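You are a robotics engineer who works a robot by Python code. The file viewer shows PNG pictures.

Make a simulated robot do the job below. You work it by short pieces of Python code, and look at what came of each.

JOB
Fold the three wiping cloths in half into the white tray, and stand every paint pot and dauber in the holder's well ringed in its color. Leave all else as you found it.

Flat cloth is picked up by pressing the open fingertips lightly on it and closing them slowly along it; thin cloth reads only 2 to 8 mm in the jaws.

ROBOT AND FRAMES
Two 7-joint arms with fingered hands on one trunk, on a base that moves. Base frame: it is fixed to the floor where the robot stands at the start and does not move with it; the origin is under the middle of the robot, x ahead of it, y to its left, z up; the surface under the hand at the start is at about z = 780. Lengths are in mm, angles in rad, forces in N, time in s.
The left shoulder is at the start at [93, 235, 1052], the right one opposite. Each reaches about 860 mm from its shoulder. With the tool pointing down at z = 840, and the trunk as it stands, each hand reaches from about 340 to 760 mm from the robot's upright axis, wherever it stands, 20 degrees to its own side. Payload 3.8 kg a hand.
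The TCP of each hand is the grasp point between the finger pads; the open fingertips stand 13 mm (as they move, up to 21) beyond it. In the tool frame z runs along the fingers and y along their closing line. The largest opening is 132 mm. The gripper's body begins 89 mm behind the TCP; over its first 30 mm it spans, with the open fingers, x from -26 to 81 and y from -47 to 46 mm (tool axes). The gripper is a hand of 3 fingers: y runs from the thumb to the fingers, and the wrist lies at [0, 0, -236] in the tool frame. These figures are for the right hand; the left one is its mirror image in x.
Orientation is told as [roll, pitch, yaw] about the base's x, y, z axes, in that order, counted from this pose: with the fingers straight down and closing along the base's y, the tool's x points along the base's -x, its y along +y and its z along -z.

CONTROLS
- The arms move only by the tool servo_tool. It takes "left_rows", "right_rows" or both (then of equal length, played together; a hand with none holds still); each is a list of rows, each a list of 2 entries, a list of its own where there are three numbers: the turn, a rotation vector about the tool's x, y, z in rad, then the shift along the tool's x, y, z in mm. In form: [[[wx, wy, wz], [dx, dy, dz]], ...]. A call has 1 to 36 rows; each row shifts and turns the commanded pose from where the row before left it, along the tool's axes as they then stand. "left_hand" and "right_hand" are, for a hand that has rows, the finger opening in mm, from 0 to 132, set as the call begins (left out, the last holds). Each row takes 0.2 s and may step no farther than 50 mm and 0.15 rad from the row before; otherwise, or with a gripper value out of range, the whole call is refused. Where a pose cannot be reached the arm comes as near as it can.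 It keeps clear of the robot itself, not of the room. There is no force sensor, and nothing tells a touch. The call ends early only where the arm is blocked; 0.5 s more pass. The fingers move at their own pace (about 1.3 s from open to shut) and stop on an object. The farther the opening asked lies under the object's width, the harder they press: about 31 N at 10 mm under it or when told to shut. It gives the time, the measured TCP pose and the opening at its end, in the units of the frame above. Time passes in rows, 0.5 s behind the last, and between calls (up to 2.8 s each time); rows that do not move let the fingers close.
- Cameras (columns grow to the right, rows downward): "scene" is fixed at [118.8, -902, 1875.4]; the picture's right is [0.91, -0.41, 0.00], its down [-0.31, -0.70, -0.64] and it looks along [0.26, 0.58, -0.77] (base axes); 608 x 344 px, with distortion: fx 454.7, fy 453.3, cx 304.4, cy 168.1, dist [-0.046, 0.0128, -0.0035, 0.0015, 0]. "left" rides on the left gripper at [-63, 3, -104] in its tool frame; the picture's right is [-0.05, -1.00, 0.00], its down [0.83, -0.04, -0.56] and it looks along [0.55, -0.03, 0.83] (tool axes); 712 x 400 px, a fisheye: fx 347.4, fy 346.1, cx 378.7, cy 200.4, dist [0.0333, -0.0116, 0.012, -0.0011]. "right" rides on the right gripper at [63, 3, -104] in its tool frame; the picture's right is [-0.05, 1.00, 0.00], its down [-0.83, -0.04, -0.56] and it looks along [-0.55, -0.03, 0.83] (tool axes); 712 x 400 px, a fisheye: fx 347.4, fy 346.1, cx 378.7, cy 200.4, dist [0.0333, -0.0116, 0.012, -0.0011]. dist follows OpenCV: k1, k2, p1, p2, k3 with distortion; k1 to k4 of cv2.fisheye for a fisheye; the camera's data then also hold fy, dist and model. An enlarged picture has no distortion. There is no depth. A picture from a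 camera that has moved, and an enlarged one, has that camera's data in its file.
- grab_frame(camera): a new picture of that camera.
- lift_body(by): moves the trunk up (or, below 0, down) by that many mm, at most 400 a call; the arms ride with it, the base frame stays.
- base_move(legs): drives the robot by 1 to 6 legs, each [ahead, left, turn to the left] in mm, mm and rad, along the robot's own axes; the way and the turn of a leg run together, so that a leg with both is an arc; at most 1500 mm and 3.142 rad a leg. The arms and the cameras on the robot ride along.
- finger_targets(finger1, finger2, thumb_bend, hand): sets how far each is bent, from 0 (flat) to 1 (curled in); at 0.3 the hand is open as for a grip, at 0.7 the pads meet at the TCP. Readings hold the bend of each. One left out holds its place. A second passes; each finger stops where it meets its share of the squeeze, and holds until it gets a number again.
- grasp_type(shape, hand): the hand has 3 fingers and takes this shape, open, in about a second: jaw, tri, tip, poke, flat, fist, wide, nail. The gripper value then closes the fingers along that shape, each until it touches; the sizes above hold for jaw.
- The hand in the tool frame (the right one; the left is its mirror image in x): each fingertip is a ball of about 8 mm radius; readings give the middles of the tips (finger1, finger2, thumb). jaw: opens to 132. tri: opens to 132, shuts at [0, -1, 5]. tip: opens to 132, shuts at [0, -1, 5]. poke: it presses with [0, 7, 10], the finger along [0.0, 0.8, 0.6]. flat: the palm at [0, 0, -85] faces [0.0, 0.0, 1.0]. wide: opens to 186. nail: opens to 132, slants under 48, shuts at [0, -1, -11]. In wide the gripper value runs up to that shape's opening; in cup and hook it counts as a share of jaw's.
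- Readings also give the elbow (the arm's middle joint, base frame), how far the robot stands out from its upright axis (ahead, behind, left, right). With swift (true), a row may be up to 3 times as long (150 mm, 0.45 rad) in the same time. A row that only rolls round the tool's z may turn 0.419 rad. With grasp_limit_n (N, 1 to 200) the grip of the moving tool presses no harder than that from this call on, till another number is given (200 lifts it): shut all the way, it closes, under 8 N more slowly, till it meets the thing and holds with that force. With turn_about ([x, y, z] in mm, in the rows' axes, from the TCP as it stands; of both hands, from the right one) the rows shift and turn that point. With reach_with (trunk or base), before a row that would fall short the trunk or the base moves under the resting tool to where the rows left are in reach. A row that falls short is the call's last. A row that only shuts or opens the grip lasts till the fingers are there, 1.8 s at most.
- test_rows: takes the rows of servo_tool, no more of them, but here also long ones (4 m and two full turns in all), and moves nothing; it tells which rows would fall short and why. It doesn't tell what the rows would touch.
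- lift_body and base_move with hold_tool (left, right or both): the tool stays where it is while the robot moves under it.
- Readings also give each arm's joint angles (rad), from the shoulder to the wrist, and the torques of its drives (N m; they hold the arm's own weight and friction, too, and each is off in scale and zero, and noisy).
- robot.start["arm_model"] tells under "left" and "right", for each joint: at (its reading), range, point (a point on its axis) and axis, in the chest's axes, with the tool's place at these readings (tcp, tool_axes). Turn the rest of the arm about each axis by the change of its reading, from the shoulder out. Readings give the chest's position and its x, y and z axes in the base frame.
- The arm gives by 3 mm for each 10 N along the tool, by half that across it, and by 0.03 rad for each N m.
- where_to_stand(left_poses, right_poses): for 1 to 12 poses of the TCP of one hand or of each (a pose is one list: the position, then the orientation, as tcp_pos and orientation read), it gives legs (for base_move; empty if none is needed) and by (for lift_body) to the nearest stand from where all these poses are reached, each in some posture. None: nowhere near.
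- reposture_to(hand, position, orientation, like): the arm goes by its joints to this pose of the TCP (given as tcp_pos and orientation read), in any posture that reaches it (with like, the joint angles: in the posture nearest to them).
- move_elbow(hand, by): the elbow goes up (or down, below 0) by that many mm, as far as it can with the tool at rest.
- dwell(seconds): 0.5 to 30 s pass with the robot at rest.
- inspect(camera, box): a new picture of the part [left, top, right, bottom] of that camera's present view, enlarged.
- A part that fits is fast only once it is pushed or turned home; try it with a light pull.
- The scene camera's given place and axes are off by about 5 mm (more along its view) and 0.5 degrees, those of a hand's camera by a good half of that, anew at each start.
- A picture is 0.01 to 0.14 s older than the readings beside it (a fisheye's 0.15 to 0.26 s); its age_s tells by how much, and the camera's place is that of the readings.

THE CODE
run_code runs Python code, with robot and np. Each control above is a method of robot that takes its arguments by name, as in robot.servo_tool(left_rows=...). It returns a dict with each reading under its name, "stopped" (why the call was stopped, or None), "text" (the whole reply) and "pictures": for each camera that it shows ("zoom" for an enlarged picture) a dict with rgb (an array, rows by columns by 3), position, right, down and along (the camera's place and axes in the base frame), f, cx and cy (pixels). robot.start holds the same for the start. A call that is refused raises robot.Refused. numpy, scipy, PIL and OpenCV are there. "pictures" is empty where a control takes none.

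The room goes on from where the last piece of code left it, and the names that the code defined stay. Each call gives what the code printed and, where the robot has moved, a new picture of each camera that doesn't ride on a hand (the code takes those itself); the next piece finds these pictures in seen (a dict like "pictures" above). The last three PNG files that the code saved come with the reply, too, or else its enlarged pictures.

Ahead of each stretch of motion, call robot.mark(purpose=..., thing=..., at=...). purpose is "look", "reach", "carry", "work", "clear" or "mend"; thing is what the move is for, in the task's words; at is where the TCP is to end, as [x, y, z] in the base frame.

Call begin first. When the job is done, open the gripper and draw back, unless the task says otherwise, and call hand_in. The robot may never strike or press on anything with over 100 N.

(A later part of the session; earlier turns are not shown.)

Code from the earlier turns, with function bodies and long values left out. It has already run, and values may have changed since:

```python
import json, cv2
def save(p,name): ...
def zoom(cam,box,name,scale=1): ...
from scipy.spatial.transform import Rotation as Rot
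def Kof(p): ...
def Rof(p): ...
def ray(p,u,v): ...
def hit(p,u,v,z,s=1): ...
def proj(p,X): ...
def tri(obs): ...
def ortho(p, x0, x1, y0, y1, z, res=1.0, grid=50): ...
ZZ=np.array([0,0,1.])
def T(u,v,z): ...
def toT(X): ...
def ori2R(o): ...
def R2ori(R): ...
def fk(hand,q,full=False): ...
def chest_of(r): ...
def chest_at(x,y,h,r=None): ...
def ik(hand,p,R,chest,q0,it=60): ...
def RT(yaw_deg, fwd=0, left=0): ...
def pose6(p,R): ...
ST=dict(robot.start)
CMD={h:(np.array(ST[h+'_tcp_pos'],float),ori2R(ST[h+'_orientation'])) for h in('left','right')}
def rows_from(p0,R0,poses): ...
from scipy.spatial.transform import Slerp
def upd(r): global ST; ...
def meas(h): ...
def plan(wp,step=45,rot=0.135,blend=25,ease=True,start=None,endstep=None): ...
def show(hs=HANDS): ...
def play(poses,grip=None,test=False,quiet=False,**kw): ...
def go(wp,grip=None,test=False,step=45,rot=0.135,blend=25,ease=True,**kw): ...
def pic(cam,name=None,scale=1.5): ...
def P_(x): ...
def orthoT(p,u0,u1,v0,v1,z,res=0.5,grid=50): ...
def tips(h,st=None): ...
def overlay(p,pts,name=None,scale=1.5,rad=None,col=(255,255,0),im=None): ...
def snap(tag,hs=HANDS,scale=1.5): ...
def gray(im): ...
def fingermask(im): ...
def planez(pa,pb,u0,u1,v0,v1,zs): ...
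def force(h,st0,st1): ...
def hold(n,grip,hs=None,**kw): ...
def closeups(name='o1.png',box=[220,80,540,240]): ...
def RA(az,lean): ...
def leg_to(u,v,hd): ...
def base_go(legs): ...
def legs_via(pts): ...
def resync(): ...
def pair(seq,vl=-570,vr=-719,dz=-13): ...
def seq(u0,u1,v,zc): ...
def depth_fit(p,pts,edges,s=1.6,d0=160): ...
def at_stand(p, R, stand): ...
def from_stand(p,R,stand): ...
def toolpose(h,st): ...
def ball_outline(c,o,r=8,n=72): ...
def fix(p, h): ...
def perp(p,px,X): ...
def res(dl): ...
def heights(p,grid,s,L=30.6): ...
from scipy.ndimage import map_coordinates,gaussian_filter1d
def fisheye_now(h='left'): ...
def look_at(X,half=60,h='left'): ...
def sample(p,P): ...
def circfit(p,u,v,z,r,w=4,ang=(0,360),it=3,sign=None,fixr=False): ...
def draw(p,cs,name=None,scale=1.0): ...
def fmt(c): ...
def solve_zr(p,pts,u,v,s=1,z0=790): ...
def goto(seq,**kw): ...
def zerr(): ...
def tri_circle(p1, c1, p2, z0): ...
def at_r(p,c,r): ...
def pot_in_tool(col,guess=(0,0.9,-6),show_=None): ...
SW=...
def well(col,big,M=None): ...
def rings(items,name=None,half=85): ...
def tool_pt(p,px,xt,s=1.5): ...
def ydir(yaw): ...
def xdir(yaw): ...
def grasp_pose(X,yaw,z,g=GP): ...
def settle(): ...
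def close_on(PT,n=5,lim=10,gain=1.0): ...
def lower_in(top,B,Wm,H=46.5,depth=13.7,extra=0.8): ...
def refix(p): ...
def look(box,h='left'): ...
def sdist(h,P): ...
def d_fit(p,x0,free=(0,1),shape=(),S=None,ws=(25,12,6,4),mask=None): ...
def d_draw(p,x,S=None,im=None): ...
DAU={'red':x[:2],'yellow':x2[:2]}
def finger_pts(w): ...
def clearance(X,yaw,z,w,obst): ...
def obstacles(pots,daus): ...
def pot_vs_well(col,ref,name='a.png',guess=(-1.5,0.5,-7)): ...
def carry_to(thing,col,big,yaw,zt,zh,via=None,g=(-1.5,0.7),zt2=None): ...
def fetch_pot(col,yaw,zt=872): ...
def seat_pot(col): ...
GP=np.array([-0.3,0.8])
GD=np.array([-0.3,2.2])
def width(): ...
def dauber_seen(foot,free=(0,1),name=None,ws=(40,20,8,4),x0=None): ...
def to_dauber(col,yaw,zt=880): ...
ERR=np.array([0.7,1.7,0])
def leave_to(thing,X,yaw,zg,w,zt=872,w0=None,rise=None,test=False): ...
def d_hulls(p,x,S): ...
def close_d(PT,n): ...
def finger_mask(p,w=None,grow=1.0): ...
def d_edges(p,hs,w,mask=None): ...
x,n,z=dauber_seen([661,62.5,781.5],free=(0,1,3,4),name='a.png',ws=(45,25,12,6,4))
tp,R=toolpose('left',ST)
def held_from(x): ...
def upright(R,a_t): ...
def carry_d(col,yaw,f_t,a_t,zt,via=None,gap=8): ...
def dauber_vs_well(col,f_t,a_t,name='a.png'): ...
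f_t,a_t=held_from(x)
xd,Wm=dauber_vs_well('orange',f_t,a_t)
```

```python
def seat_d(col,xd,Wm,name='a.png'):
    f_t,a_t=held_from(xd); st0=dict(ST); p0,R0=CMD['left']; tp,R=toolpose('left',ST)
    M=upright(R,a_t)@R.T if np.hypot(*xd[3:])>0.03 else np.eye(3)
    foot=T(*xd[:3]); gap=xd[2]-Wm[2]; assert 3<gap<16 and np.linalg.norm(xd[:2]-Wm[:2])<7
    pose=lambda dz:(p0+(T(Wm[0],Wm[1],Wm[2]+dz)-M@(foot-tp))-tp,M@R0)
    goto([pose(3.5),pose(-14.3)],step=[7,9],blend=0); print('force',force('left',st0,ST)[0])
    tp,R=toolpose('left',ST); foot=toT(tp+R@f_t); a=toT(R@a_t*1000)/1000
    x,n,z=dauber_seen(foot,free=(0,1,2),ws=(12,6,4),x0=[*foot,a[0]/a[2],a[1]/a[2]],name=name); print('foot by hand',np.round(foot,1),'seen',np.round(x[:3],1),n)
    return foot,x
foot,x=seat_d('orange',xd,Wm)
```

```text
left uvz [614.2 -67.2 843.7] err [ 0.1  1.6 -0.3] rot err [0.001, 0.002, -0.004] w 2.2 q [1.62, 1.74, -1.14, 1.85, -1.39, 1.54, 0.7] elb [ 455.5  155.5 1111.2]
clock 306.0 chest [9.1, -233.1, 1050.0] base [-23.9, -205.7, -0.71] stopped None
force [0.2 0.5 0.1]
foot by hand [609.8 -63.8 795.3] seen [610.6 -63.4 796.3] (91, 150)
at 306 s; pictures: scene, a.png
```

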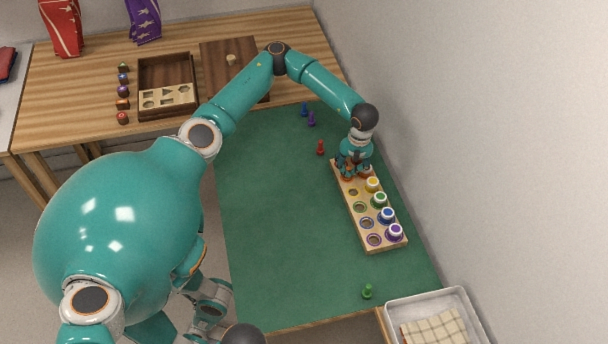

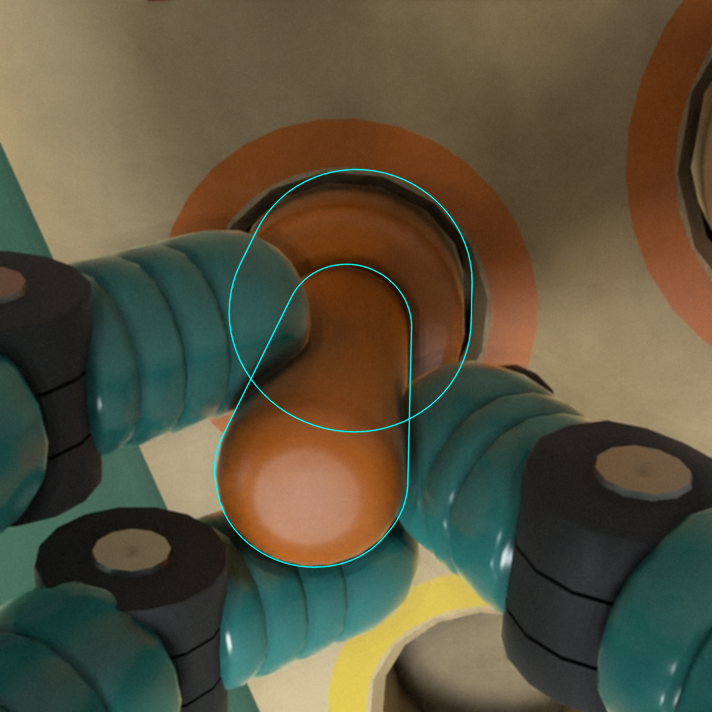

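```python
def to_dauber(col,yaw,zt=882):
    X=DAU[col]-ERR[:2]-(GD[1]-GP[1])*ydir(yaw)[:2]
    p=toT(CMD['left'][0]); R=CMD['left'][1]; g=grasp_pose(X,yaw,830.5,GP); gq=toT(g[0])
    P=plan({'left':[(T(p[0],p[1],zt),R),(T(gq[0],gq[1],zt),g[1]),g]},step=[26,46,24],blend=16,rot=0.14); P={'left':[CMD['left']]+P['left']}
    assert play(P,test=True)
    robot.mark(purpose='reach',thing=col+' dauber',at=list(g[0])); play(P,grip={'left':30},grasp_limit_n=200)
    upd(robot.dwell(seconds=0.5))
    x,n,z=dauber_seen([*DAU[col],781.5],name='b.png'); tp,R=toolpose('left',ST); PT=R.T@(T(x[0],x[1],825)-tp); print(col,'dauber',np.round(x[:3],1),n,'in tool',np.round(PT,1))
    return PT,n,x
def close_d(PT,wt=5.0):
    p,R=CMD['left']; d=PT[:2]-GD; q=p+R@np.array([d[0],d[1],0])
    if np.linalg.norm(d)>1.2: play({'left':[(q,R)]},quiet=True)
    play({'left':[(q,R)]*3},grip={'left':wt},grasp_limit_n=10); print(np.round(ST['left_fingertips'],1).tolist()); return width()
GD=np.array([0.3,2.5])
DAU['red']=np.array([565.7,74.0])
PT,n,x=to_dauber('red',70)
assert n[0]>0.6*n[1] and np.linalg.norm(PT[:2]-GD)<5
w=close_d(PT)
x,n,z=dauber_seen(x[:3],free=(0,1,3,4),name='a.png',ws=(25,12,6,4)); print(np.round(x[:3],1),np.round(np.degrees(x[3:]),1),n)
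```

```text
10 rows: every row is in reach
left uvz [567.5  73.5 830.6] err [0.3 2.3 0.1] rot err [-0.002, 0.001, -0.003] w 30.1 q [1.52, 2.23, -1.38, 2.03, -1.26, 1.16, 0.32] elb [ 333.8  223.7 1177.9]
clock 309.2 chest [9.0, -232.9, 1050.8] base [-23.9, -205.7, -0.71] stopped None
red dauber [565.   74.1 781.5] (155, 210) in tool [0.2 2.5 5.7]
left uvz [567.5  73.5 830.8] err [0.3 2.2 0.3] rot err [0.0, 0.0, -0.003] w 9.1 q [1.52, 2.23, -1.38, 2.03, -1.26, 1.16, 0.32] elb [ 333.8  223.7 1177.9]
clock 311.2 chest [9.0, -232.9, 1050.8] base [-23.9, -205.7, -0.71] stopped None
[[-12.6, 10.7, 4.2], [12.1, 10.6, 5.8], [-0.4, -11.2, 2.7]]
[568.1  72.1 781.5] [-5.4  1.3] (116, 149)
at 311 s; pictures: scene, b.png, a.png
```

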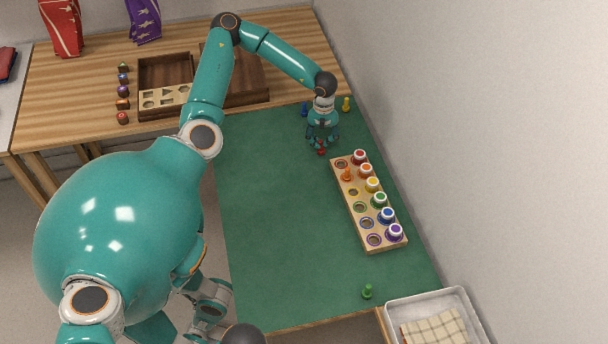

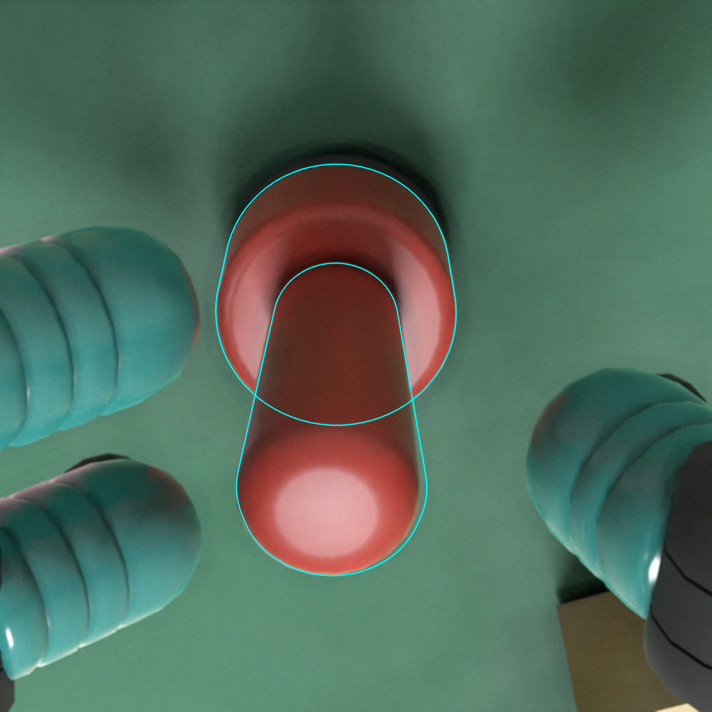

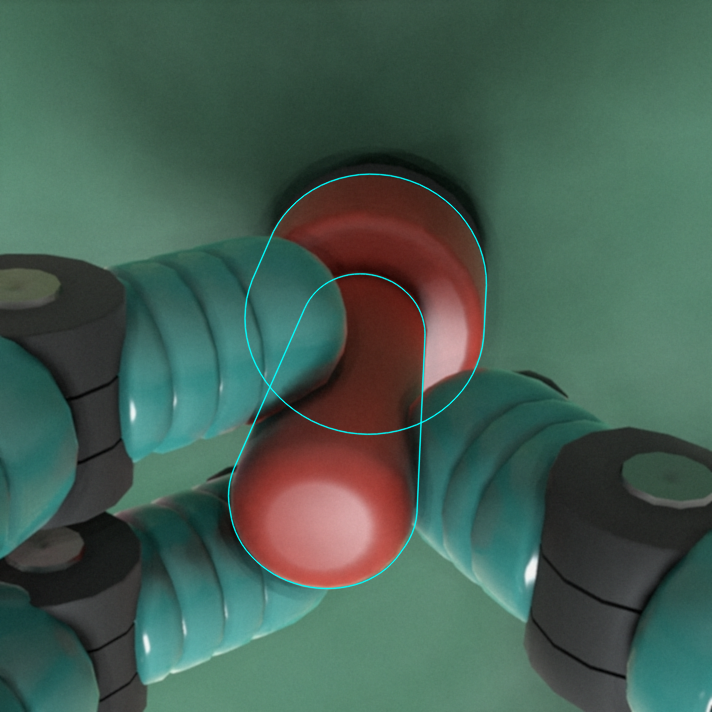

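```python
f_t,a_t=held_from(x); print(np.round(f_t,1),np.round(a_t,3))
carry_d('red',70,f_t,a_t,876)
print(width(),np.round(ST['left_fingertips'],1).tolist())
xd,Wm=dauber_vs_well('red',f_t,a_t)
snap('d2',['left']);
```

```text
[ 1.  -1.  49.3] [ 0.   0.1 -1. ]
6 rows: every row is in reach
left uvz [611.3  -6.1 867.7] err [0.3 1.9 0.8] rot err [-0.003, 0.0, -0.006] w 9.3 q [1.54, 1.93, -1.11, 1.81, -1.25, 1.5, 0.48] elb [ 413.6  188.4 1137.9]
clock 312.8 chest [8.9, -232.8, 1050.8] base [-23.9, -205.7, -0.71] stopped None
9.3 [[-12.0, 10.8, 4.2], [12.1, 10.6, 5.8], [-0.4, -11.2, 2.7]]
foot [608.   -5.7 818.4] lean deg [-0.4 -0.5] (112, 150) | free z [607.7  -6.5 815.2] [-1.3 -2. ] (128, 152) 
well [608.4  -7.6 809.2] 120 fixed z 608.4 -7.5 120 model [607.7  -6.5 809.7]
at 313 s; pictures: scene, a.png, l_d2.png
```

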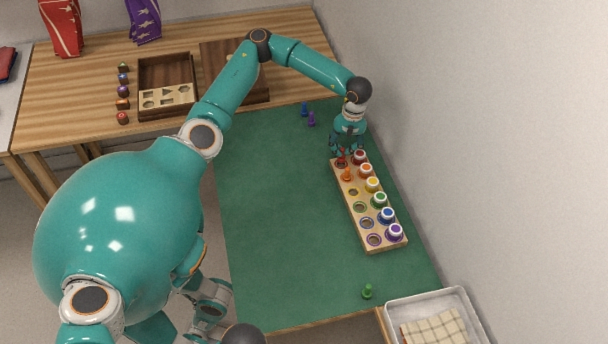

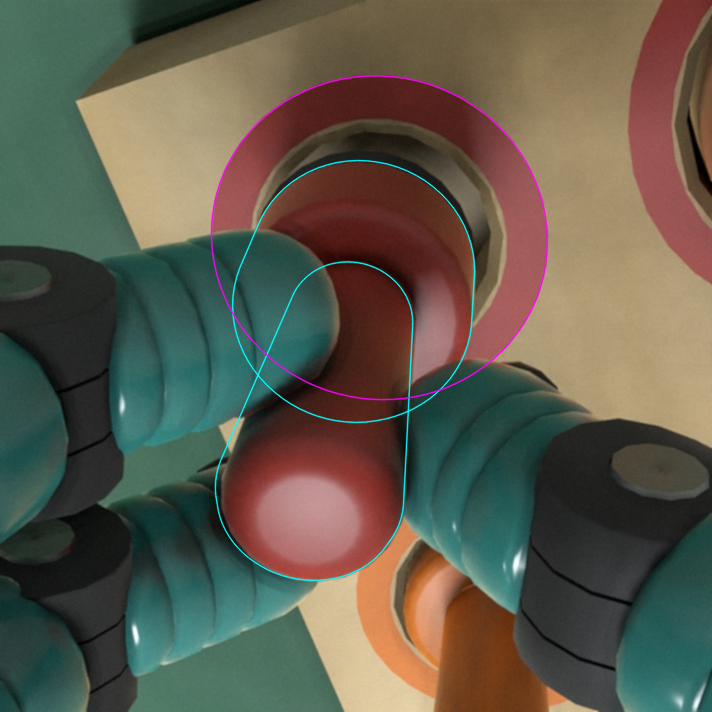

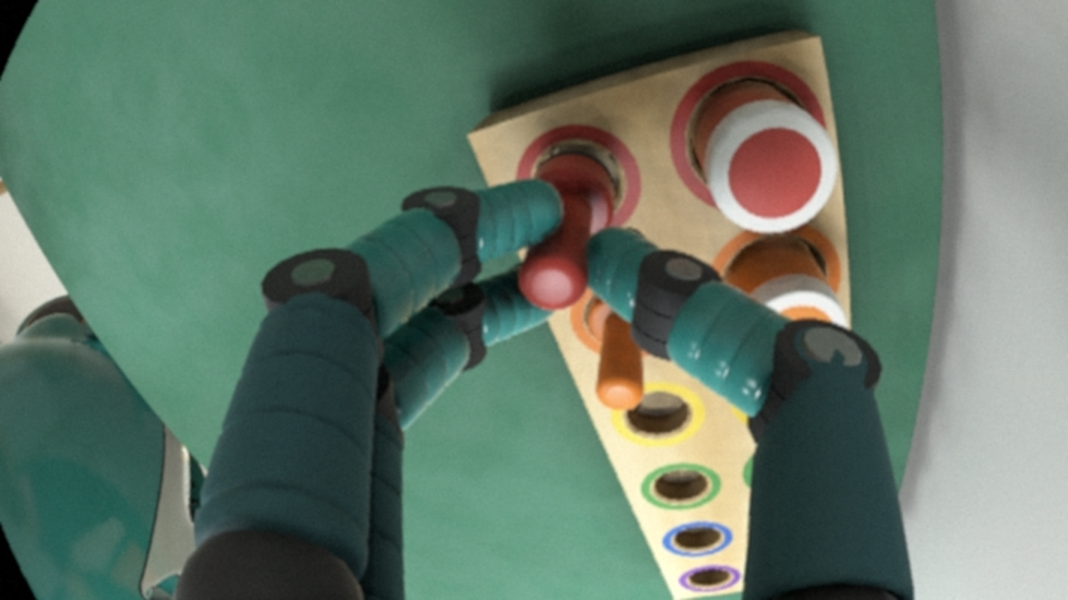

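```python
def RG(yaw,tilt=-4):
    R=RT(yaw); return R@Rot.from_rotvec([np.radians(-tilt),0,0]).as_matrix() if (R@Rot.from_rotvec([np.radians(-tilt),0,0]).as_matrix())[2,1]>0 else R@Rot.from_rotvec([np.radians(tilt),0,0]).as_matrix()
def to_dauber(col,yaw,zt=882,via=None):
    Rg=RG(yaw); X=DAU[col]-ERR[:2]; pg=T(X[0],X[1],825.5)-Rg@np.array([GD[0],GD[1],5.0]); gq=toT(pg)
    p=toT(CMD['left'][0]); R=CMD['left'][1]
    seq=[(T(p[0],p[1],zt),R)]+(via or [])+[(T(gq[0],gq[1],zt),Rg),(pg,Rg)]
    P=plan({'left':seq},step=[26]+[46]*(len(seq)-2)+[24],blend=16,rot=0.14); P={'left':[CMD['left']]+P['left']}
    assert play(P,test=True)
    robot.mark(purpose='reach',thing=col+' dauber',at=list(pg)); play(P,grip={'left':30},grasp_limit_n=200)
    upd(robot.dwell(seconds=0.5))
    x,n,z=dauber_seen([*DAU[col],781.5],name='b.png'); tp,R=toolpose('left',ST); PT=R.T@(T(x[0],x[1],825.5)-tp); print(col,'dauber',np.round(x[:3],1),n,'in tool',np.round(PT,1))
    return PT,n,x
def fetch_d(col,yaw,yaw2,zt,via=None,via0=None):
    PT,n,x=to_dauber(col,yaw,via=via0)
    assert n[0]>0.5*n[1] and np.linalg.norm(PT[:2]-GD)<5
    w=close_d(PT); assert 2<w<13
    x,n,z=dauber_seen(x[:3],free=(0,1,3,4),name='b.png',ws=(25,12,6,4)); print('gripped',np.round(x[:3],1),np.round(np.degrees(x[3:]),1),n)
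    assert n[0]>0.5*n[1] and np.hypot(*x[3:])<0.16
    f_t,a_t=held_from(x); carry_d(col,yaw2,f_t,a_t,zt,via=via)
    return dauber_vs_well(col,f_t,a_t)
print(np.round(RG(70)[:,1],3),[(y,round(clearance(DAU['purple'],y,830.5,30,obstacles([],['blue']))[0])) for y in (60,70,80,90)])
foot,x=seat_d('red',xd,Wm,None); assert foot[2]<797.5
xd,Wm=fetch_d('purple',74,70,910)
snap('d3',['left']);
```

```text
[-0.9  0.5  0.1] [(60, 10), (70, 17), (80, 22), (90, 26)]
left uvz [611.7  -8.3 844. ] err [0.3 1.6 0.2] rot err [-0.003, 0.0, -0.006] w 8.2 q [1.5, 1.91, -1.14, 1.82, -1.27, 1.44, 0.48] elb [ 418.   187.5 1133. ]
clock 314.6 chest [8.9, -232.9, 1050.8] base [-23.9, -205.7, -0.71] stopped None
force [0.1 0.5 1.4]
foot by hand [608.5  -7.8 794.8] seen [609.   -7.5 795.8] (101, 146)
11 rows: every row is in reach
left uvz [573.7 209.3 830.1] err [ 0.8  1.9 -0.2] rot err [-0.005, -0.001, -0.0] w 28.6 q [1.52, 2.3, -1.58, 1.69, -1.11, 1.19, -0.09] elb [ 314.4  230.3 1181.9]
clock 318.0 chest [8.9, -232.9, 1051.2] base [-23.9, -205.7, -0.71] stopped None
purple dauber [570.5 207.4 781.5] (163, 201) in tool [2.5 2.3 5. ]
left uvz [573.2 207.4 830.1] err [ 0.8  2.1 -0.2] rot err [-0.005, -0.002, -0.002] w 8.0 q [1.52, 2.3, -1.58, 1.7, -1.11, 1.19, -0.09] elb [ 314.4  230.2 1183.1]
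clock 320.8 chest [8.9, -232.9, 1051.2] base [-23.9, -205.7, -0.71] stopped None
[[-11.7, 11.0, 4.0], [12.0, 9.1, 5.2], [0.8, -11.2, 3.5]]
gripped [570.6 207.6 781.5] [-1.  0.] (114, 151)
19 rows: every row is in reach
left uvz [ 618.9 -288.9  866.1] err [-0.3  1.1 -0.1] rot err [-0.003, -0.002, -0.001] w 7.8 q [1.83, 1.13, -1.06, 1.5, -1.49, 1.74, 0.97] elb [ 531.9  -16.2 1061.1]
clock 324.9 chest [9.2, -233.0, 1049.7] base [-23.9, -205.7, -0.71] stopped None
foot [ 615.8 -288.9  817.7] lean deg [-0.5  0.6] (107, 153) | free z [ 615.4 -289.8  813.9] [-1.5 -1.2] (124, 153) 
well [ 616.  -287.4  809.8] 120 fixed z 616.0 -287.4 120 model [ 616.5 -287.8  809.7]
at 325 s; pictures: scene, b.png, a.png, l_d3.png
```

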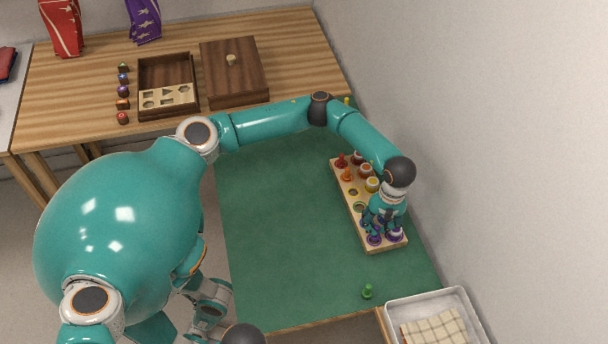

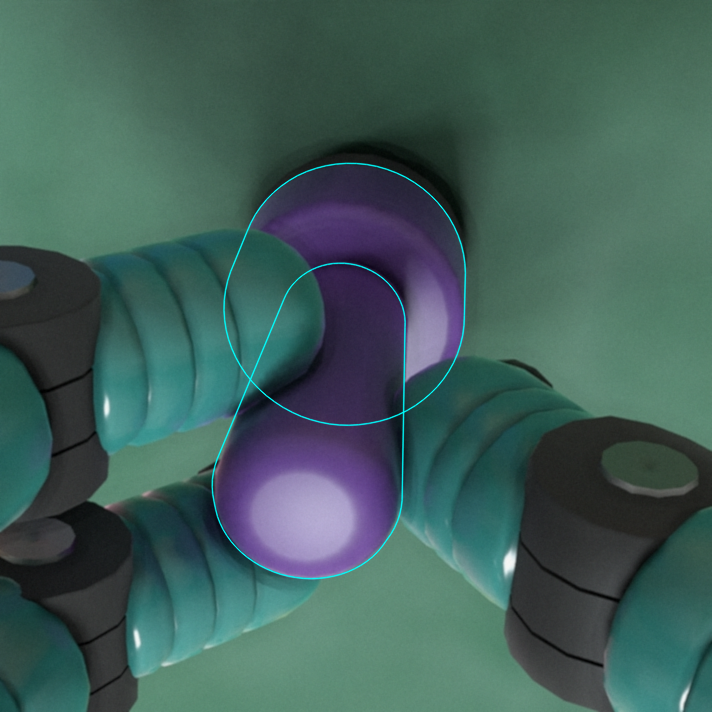

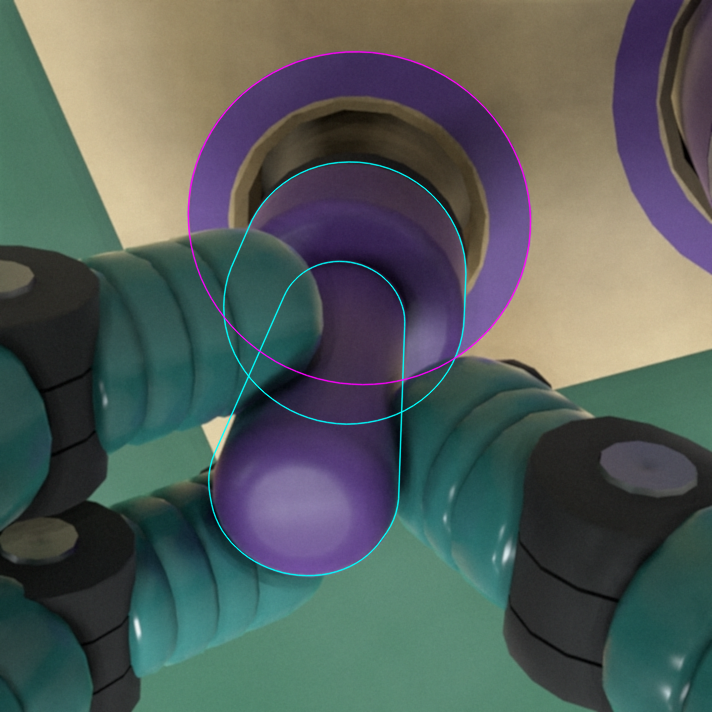

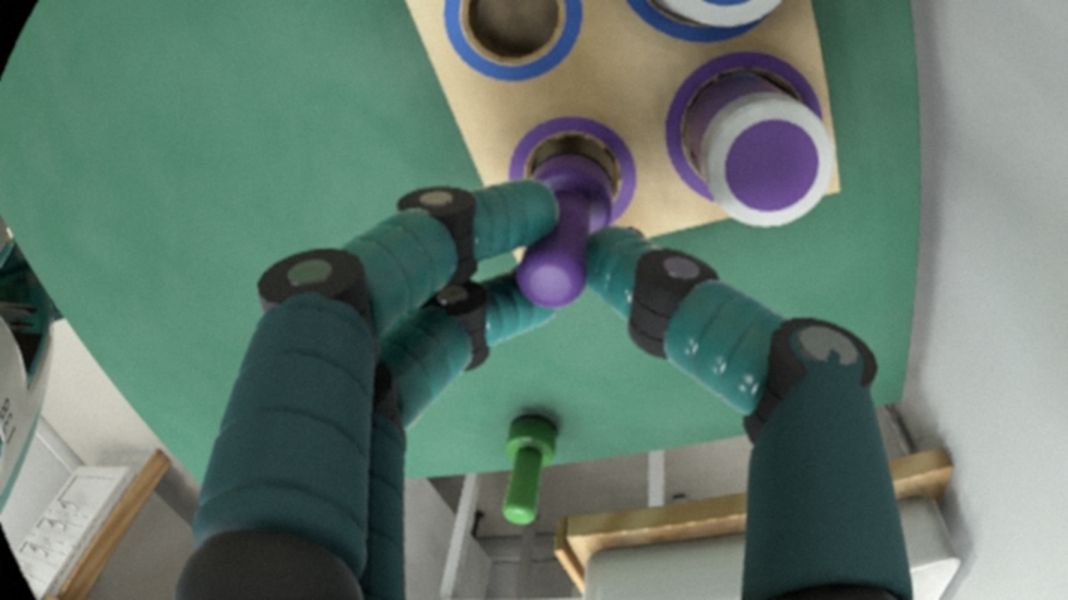

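```python
zq=look_at(T(550,-425,808),45); xg,_,n=d_fit(zq,[550.5,-424.5,781.5,0,0],free=(0,1,2),ws=(25,12,6,4)); print('green',np.round(xg,1),n)
if n[0]>0.5*n[1] and np.linalg.norm(xg[:2]-DAU['green'])<6: DAU['green']=(xg[:2]+DAU['green'])/2
ERR=np.array([0.3,1.2,0])
foot,x=seat_d('purple',xd,Wm,None); assert foot[2]<797.5
xd,Wm=fetch_d('green',70,70,878,via=[((566,-290,880),0.5)])
snap('d4',['left']);
```

```text
green [ 548.4 -429.6  778.4    0.     0. ] (198, 277)
left uvz [ 618.9 -286.9  844.2] err [-0.6  1.5  0.3] rot err [-0.004, -0.004, -0.001] w 7.8 q [1.79, 1.13, -1.07, 1.51, -1.51, 1.7, 0.97] elb [ 532.3  -12.3 1051.8]
clock 326.7 chest [9.1, -233.1, 1049.7] base [-23.9, -205.7, -0.71] stopped None
force [0.1 0.5 2.3]
foot by hand [ 615.8 -286.9  795.6] seen [ 614.8 -288.6  792.7] (96, 150)
10 rows: every row is in reach
left uvz [ 550.1 -428.   830.2] err [-1.8  0.9 -0.1] rot err [0.004, 0.003, 0.001] w 28.2 q [1.92, 0.75, -1.16, 1.33, -1.57, 1.69, 1.18] elb [ 521.2 -139.2 1042.8]
clock 329.9 chest [9.2, -233.0, 1049.6] base [-23.9, -205.7, -0.71] stopped None
green dauber [ 549.9 -425.4  781.5] (149, 216) in tool [-2.5  0.7  4.9]
left uvz [ 552.7 -425.6  830.1] err [-1.9  1.3 -0.1] rot err [0.004, 0.003, 0.001] w 7.7 q [1.92, 0.76, -1.16, 1.33, -1.57, 1.69, 1.17] elb [ 521.6 -137.2 1042.9]
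clock 332.9 chest [9.2, -233.1, 1049.6] base [-23.9, -205.7, -0.71] stopped None
[[-11.8, 9.6, 5.3], [12.2, 11.3, 3.5], [0.6, -11.1, 3.2]]
gripped [ 549.7 -426.7  781.5] [-1.   0.9] (115, 145)
10 rows: every row is in reach
left uvz [ 616.5 -174.6  866.6] err [-0.   1.6  0.3] rot err [0.003, -0.002, 0.0] w 7.4 q [1.71, 1.45, -1.04, 1.71, -1.41, 1.7, 0.87] elb [ 505.4   82.5 1080. ]
clock 335.4 chest [8.9, -233.0, 1050.7] base [-23.9, -205.7, -0.71] stopped None
foot [ 612.5 -174.5  817.7] lean deg [ 0.2 -0.6] (109, 150) | free z [ 612.3 -175.1  815.3] [-0.4 -1.7] (114, 149) 
well [ 612.9 -175.5  809.7] 118 fixed z 612.9 -175.5 118 model [ 613.  -175.3  809.7]
at 336 s; pictures: scene, b.png, a.png, l_d4.png
```

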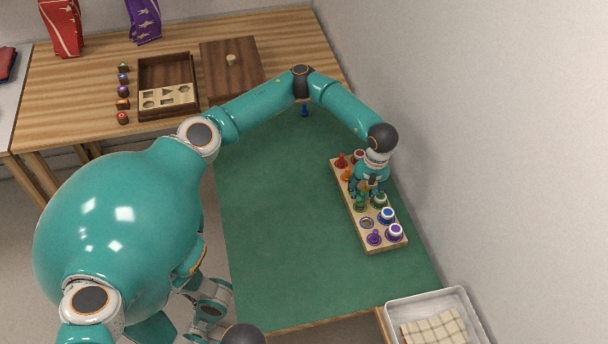

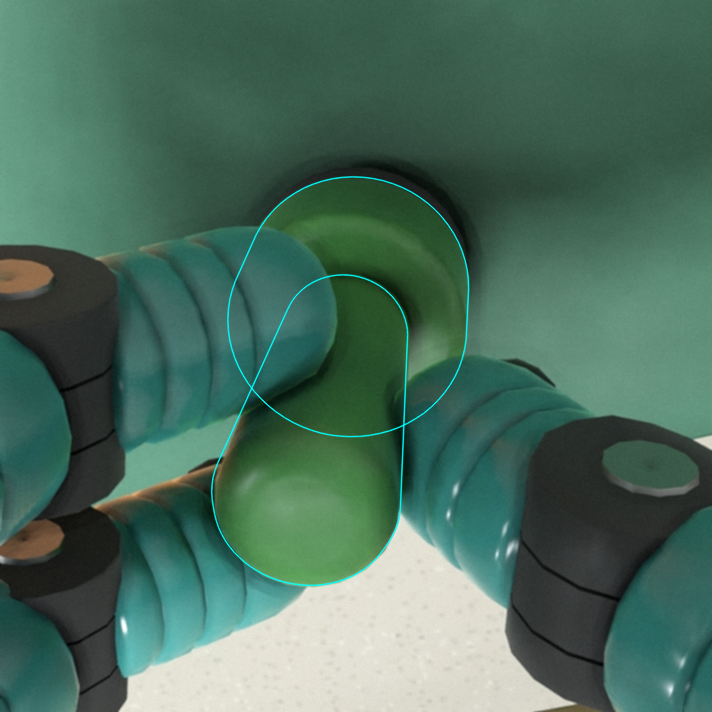

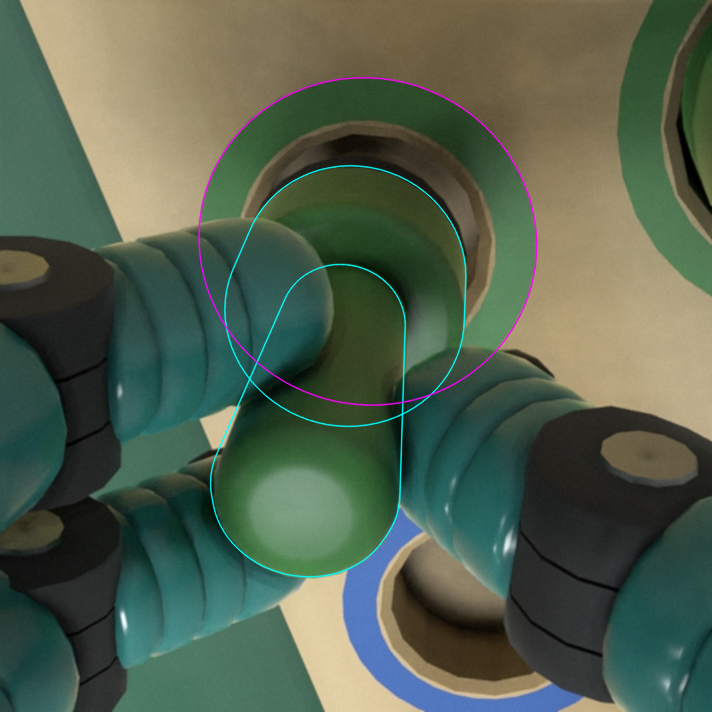

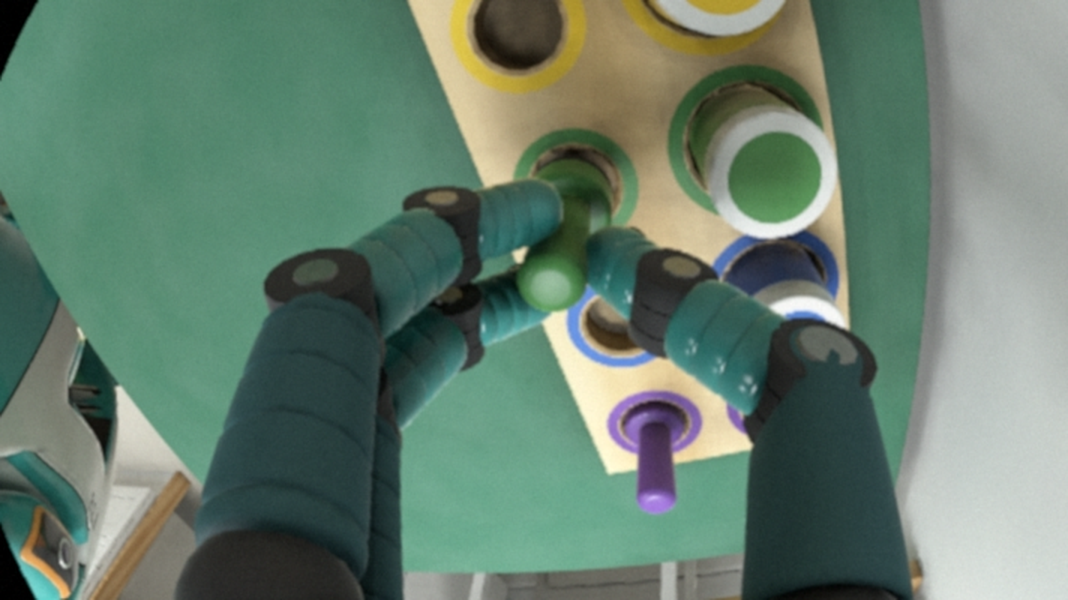

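```python
DAU['blue']=np.array([558.2,260.2]); ERR=np.array([0.5,1.8,0])
foot,x=seat_d('green',xd,Wm,None); assert foot[2]<797.5
xd,Wm=fetch_d('blue',70,70,910)
snap('d5',['left']);
```

```text
left uvz [ 616.  -175.9  843.8] err [-0.9  1.2 -0.1] rot err [0.004, -0.0, 0.0] w 7.4 q [1.67, 1.44, -1.05, 1.72, -1.44, 1.66, 0.87] elb [ 506.5   81.8 1072. ]
clock 337.2 chest [9.0, -233.0, 1050.6] base [-23.9, -205.7, -0.71] stopped None
force [ 0.7 -1.  -0.6]
foot by hand [ 612.1 -175.6  795.3] seen [ 612.3 -175.2  796.2] (83, 148)
16 rows: every row is in reach
left uvz [561.2 260.9 830.4] err [0.8 3.2 0.1] rot err [0.0, 0.0, -0.005] w 30.2 q [1.47, 2.33, -1.64, 1.6, -1.04, 1.16, -0.34] elb [ 305.3  229.6 1189. ]
clock 341.6 chest [9.2, -233.3, 1050.1] base [-23.9, -205.7, -0.71] stopped None
blue dauber [558.3 259.5 781.5] (166, 197) in tool [2.2 2.1 5.5]
left uvz [561.9 258.4 830.7] err [1.7 2.6 0.4] rot err [-0.001, -0.002, -0.005] w 8.2 q [1.47, 2.33, -1.64, 1.61, -1.04, 1.16, -0.34] elb [ 305.3  229.4 1188.9]
clock 344.0 chest [9.2, -233.3, 1050.1] base [-23.9, -205.7, -0.71] stopped None
[[-12.1, 9.6, 5.2], [11.8, 10.7, 4.1], [-0.5, -11.4, 3.1]]
gripped [559.  257.8 781.5] [-0.7  0.8] (115, 143)
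18 rows: every row is in reach
left uvz [ 617.4 -232.4  866.9] err [-0.4  1.   0. ] rot err [0.001, 0.001, -0.006] w 8.2 q [1.74, 1.28, -1.02, 1.62, -1.47, 1.75, 0.94] elb [ 522.7   33.8 1066. ]
clock 348.0 chest [8.8, -232.8, 1051.8] base [-23.9, -205.7, -0.71] stopped None
foot [ 613.2 -232.5  817.8] lean deg [0.6 0. ] (103, 144) | free z [ 612.8 -233.2  814.2] [-0.3 -1.6] (120, 142) 
well [ 614.2 -231.4  809.8] 120 fixed z 614.2 -231.4 120 model [ 614.8 -231.6  809.7]
at 349 s; pictures: scene, b.png, a.png, l_d5.png
```

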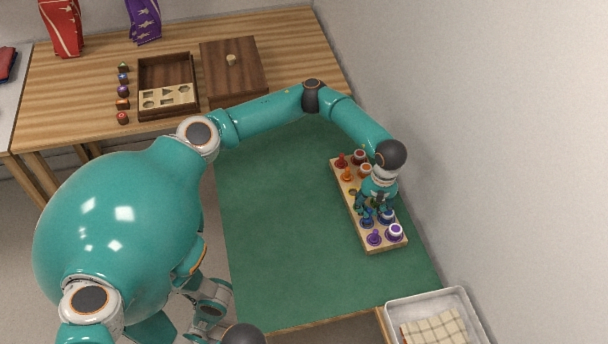

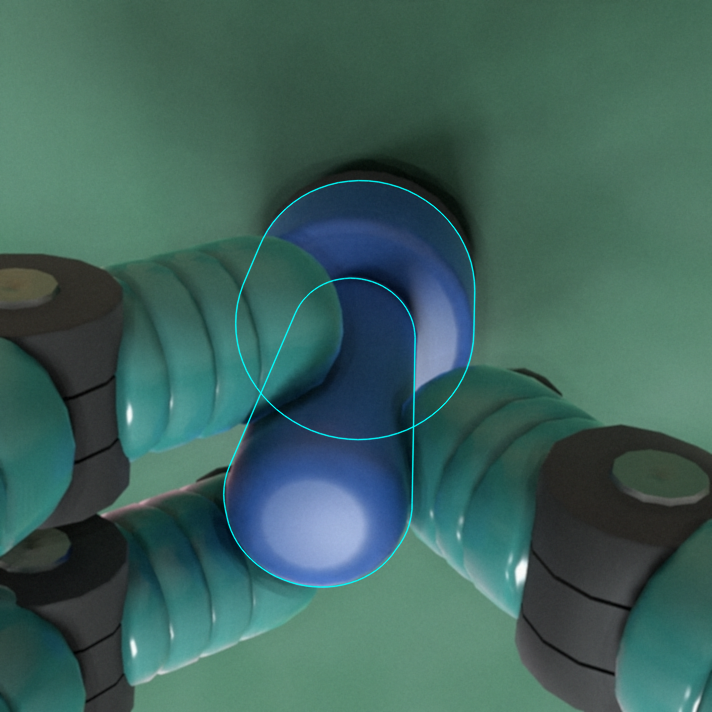

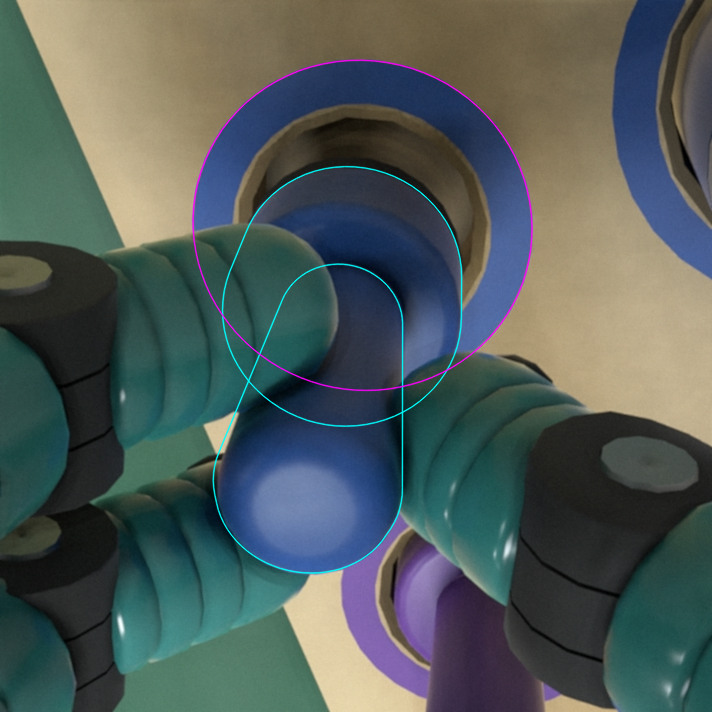

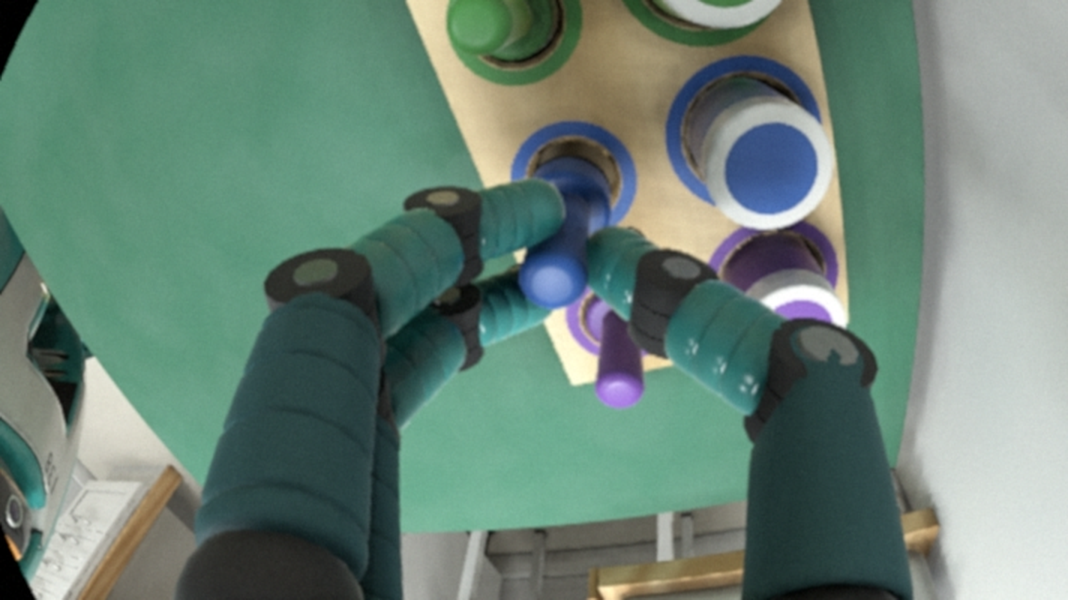

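```python
DAU['yellow']=np.array([707.3,248.8]); ERR=np.array([0.6,2.0,0])
print(clearance(DAU['yellow'],135,830.5,30,{}))
foot,x=seat_d('blue',xd,Wm,None); assert foot[2]<797.5
xd,Wm=fetch_d('yellow',135,70,910)
snap('d6',['left']);
```

```text
(np.float64(19.081204973382), 'wall')
left uvz [ 617.7 -231.3  844.8] err [-1.   1.   0.4] rot err [-0.0, 0.002, -0.006] w 8.2 q [1.7, 1.27, -1.03, 1.63, -1.5, 1.7, 0.93] elb [ 522.3   35.9 1056.8]
clock 349.8 chest [8.8, -232.9, 1051.8] base [-23.9, -205.7, -0.71] stopped None
force [0.3 0.3 1.1]
foot by hand [ 613.6 -231.3  795.6] seen [ 613.9 -231.5  795.2] (75, 142)
17 rows: every row is in reach
left uvz [708.7 251.8 830.7] err [0.2 2.7 0.4] rot err [0.006, 0.004, -0.007] w 30.4 q [1.16, 1.8, -1.09, 0.75, -1.06, 1.48, 0.59] elb [ 435.2  182.3 1097.1]
clock 354.4 chest [8.8, -232.9, 1051.8] base [-23.9, -205.7, -0.71] stopped None
yellow dauber [703.3 248.5 781.5] (131, 213) in tool [-1.6  5.7  6. ]
left uvz [705.7 250.3 831. ] err [0.8 2.2 0.5] rot err [0.005, 0.001, -0.007] w 9.0 q [1.14, 1.82, -1.09, 0.79, -1.04, 1.47, 0.6] elb [ 430.6  184.8 1101. ]
clock 356.8 chest [8.8, -232.9, 1051.8] base [-23.9, -205.7, -0.71] stopped None
[[-12.3, 12.3, 5.2], [11.6, 10.6, 4.0], [-0.3, -11.6, 2.6]]
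gripped [704.  248.9 781.5] [-1.6  0.7] (114, 152)
16 rows: every row is in reach
left uvz [ 612.4 -122.3  866.5] err [-0.2  1.2 -0.6] rot err [-0.002, 0.002, -0.002] w 9.0 q [1.47, 1.56, -0.8, 1.8, -1.44, 1.73, 0.82] elb [ 483.4  124.1 1075.1]
clock 360.5 chest [8.7, -232.8, 1052.6] base [-23.9, -205.7, -0.71] stopped None
foot [ 608.9 -121.4  817.4] lean deg [-0.2  0.2] (102, 146) | free z [ 608.6 -122.2  813.5] [-1.1 -1.4] (124, 143) 
well [ 611.1 -119.5  809.5] 120 fixed z 611.1 -119.4 120 model [ 611.2 -119.   809.7]
at 361 s; pictures: scene, b.png, a.png, l_d6.png
```

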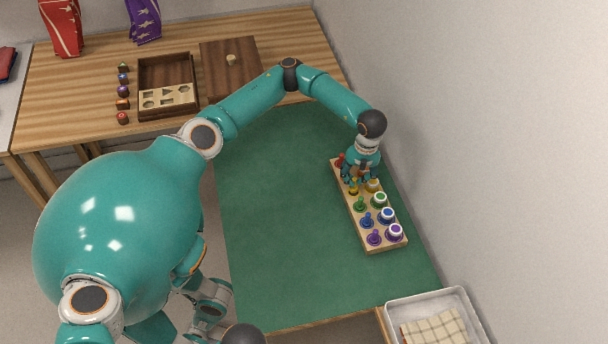

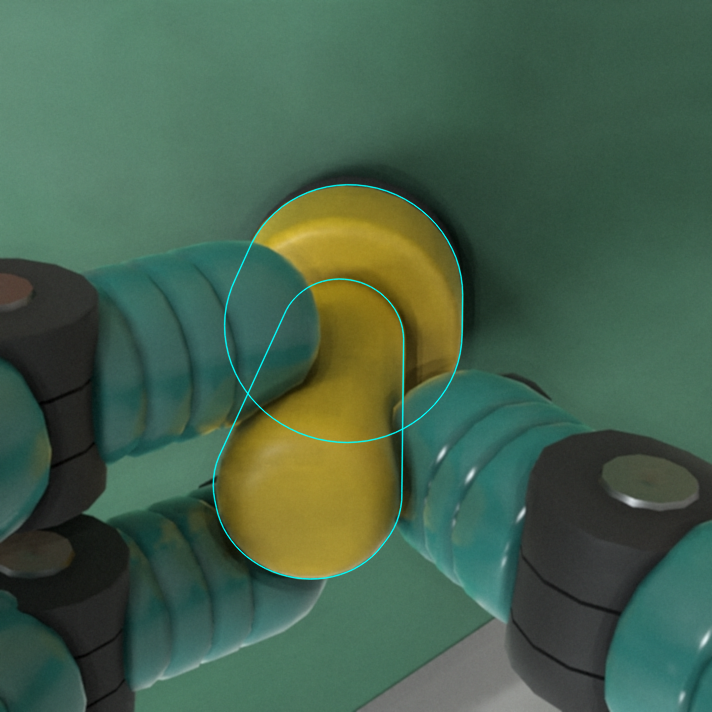

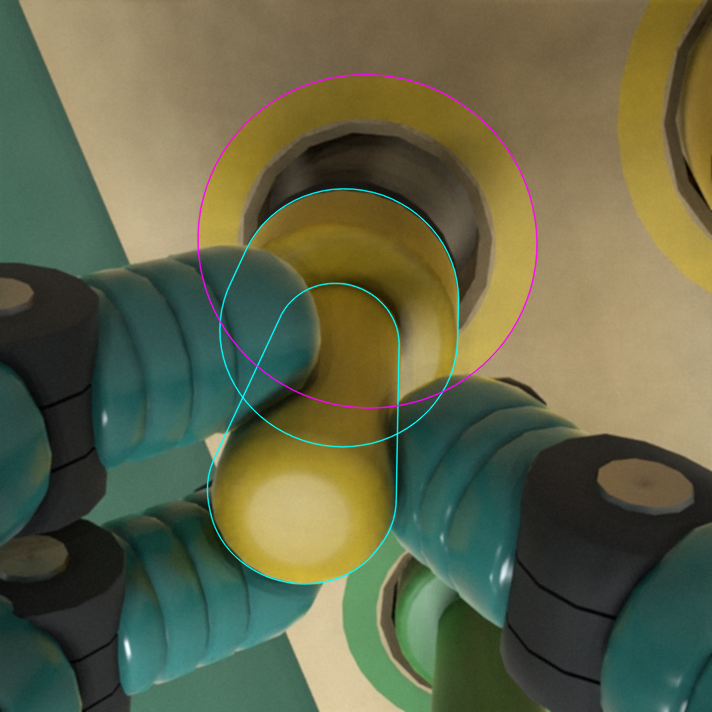

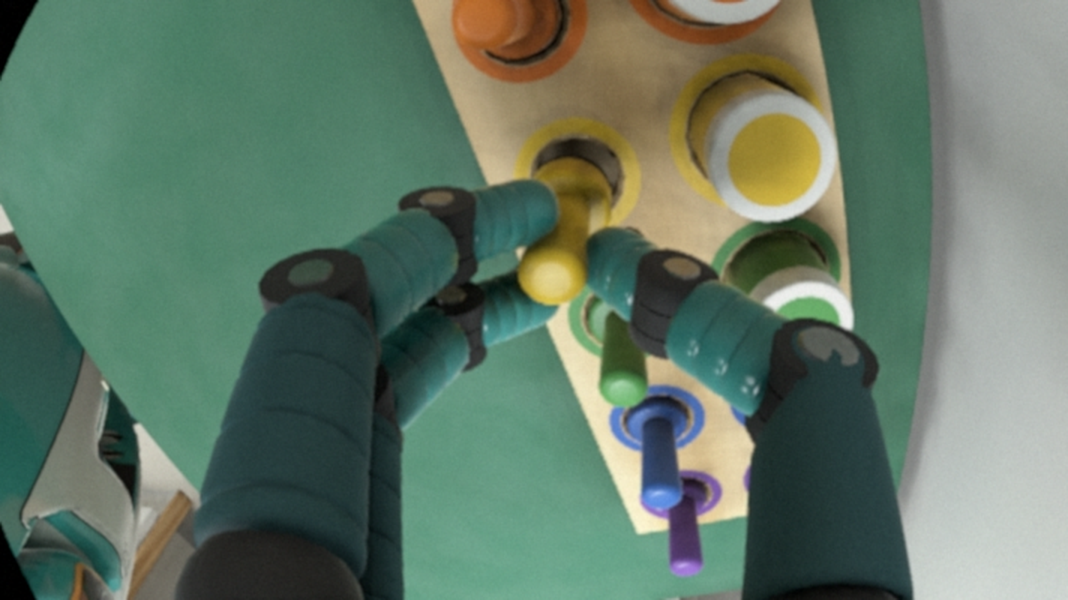

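```python
foot,x=seat_d('yellow',xd,Wm,None); assert foot[2]<797.5
p=toT(CMD['left'][0]); R=CMD['left'][1]
P=plan({'left':[(T(p[0],p[1],895),R),(T(490,-20,955),RT(90))]},step=[26,42],blend=22); P={'left':[CMD['left']]+P['left']}
assert play(P,test=True)
robot.mark(purpose='clear',thing='yellow dauber',at=list(T(490,-20,955)))
play(P,grip={'left':30},grasp_limit_n=200)
upd(robot.dwell(seconds=1.0))
snap('end',['left'])
zs=zoom('scene',[300,135,440,265],'a.png',1.5)
zt_=zoom('scene',[370,270,500,344],'b.png',1.3)
```

```text
left uvz [ 614.2 -120.1  845.7] err [-0.7  1.5  0.5] rot err [-0.002, 0.002, -0.0] w 9.0 q [1.43, 1.55, -0.82, 1.8, -1.47, 1.68, 0.81] elb [ 482.8  127.2 1069. ]
clock 362.2 chest [8.7, -232.8, 1052.5] base [-23.9, -205.7, -0.71] stopped None
force [0.1 0.4 1.1]
foot by hand [ 610.9 -119.2  796.3] seen [ 611.1 -119.1  796.4] (79, 139)
9 rows: every row is in reach
left uvz [489.5 -18.6 955.4] err [-0.5  1.4  0.4] rot err [-0.003, 0.003, 0.001] w 30.2 q [1.5, 2.31, -0.83, 2.27, -1.01, 1.46, 1.0] elb [ 308.   219.9 1207.1]
clock 365.3 chest [8.8, -232.8, 1052.7] base [-23.9, -205.7, -0.71] stopped None
at 366 s; pictures: scene, l_end.png, a.png, b.png
```

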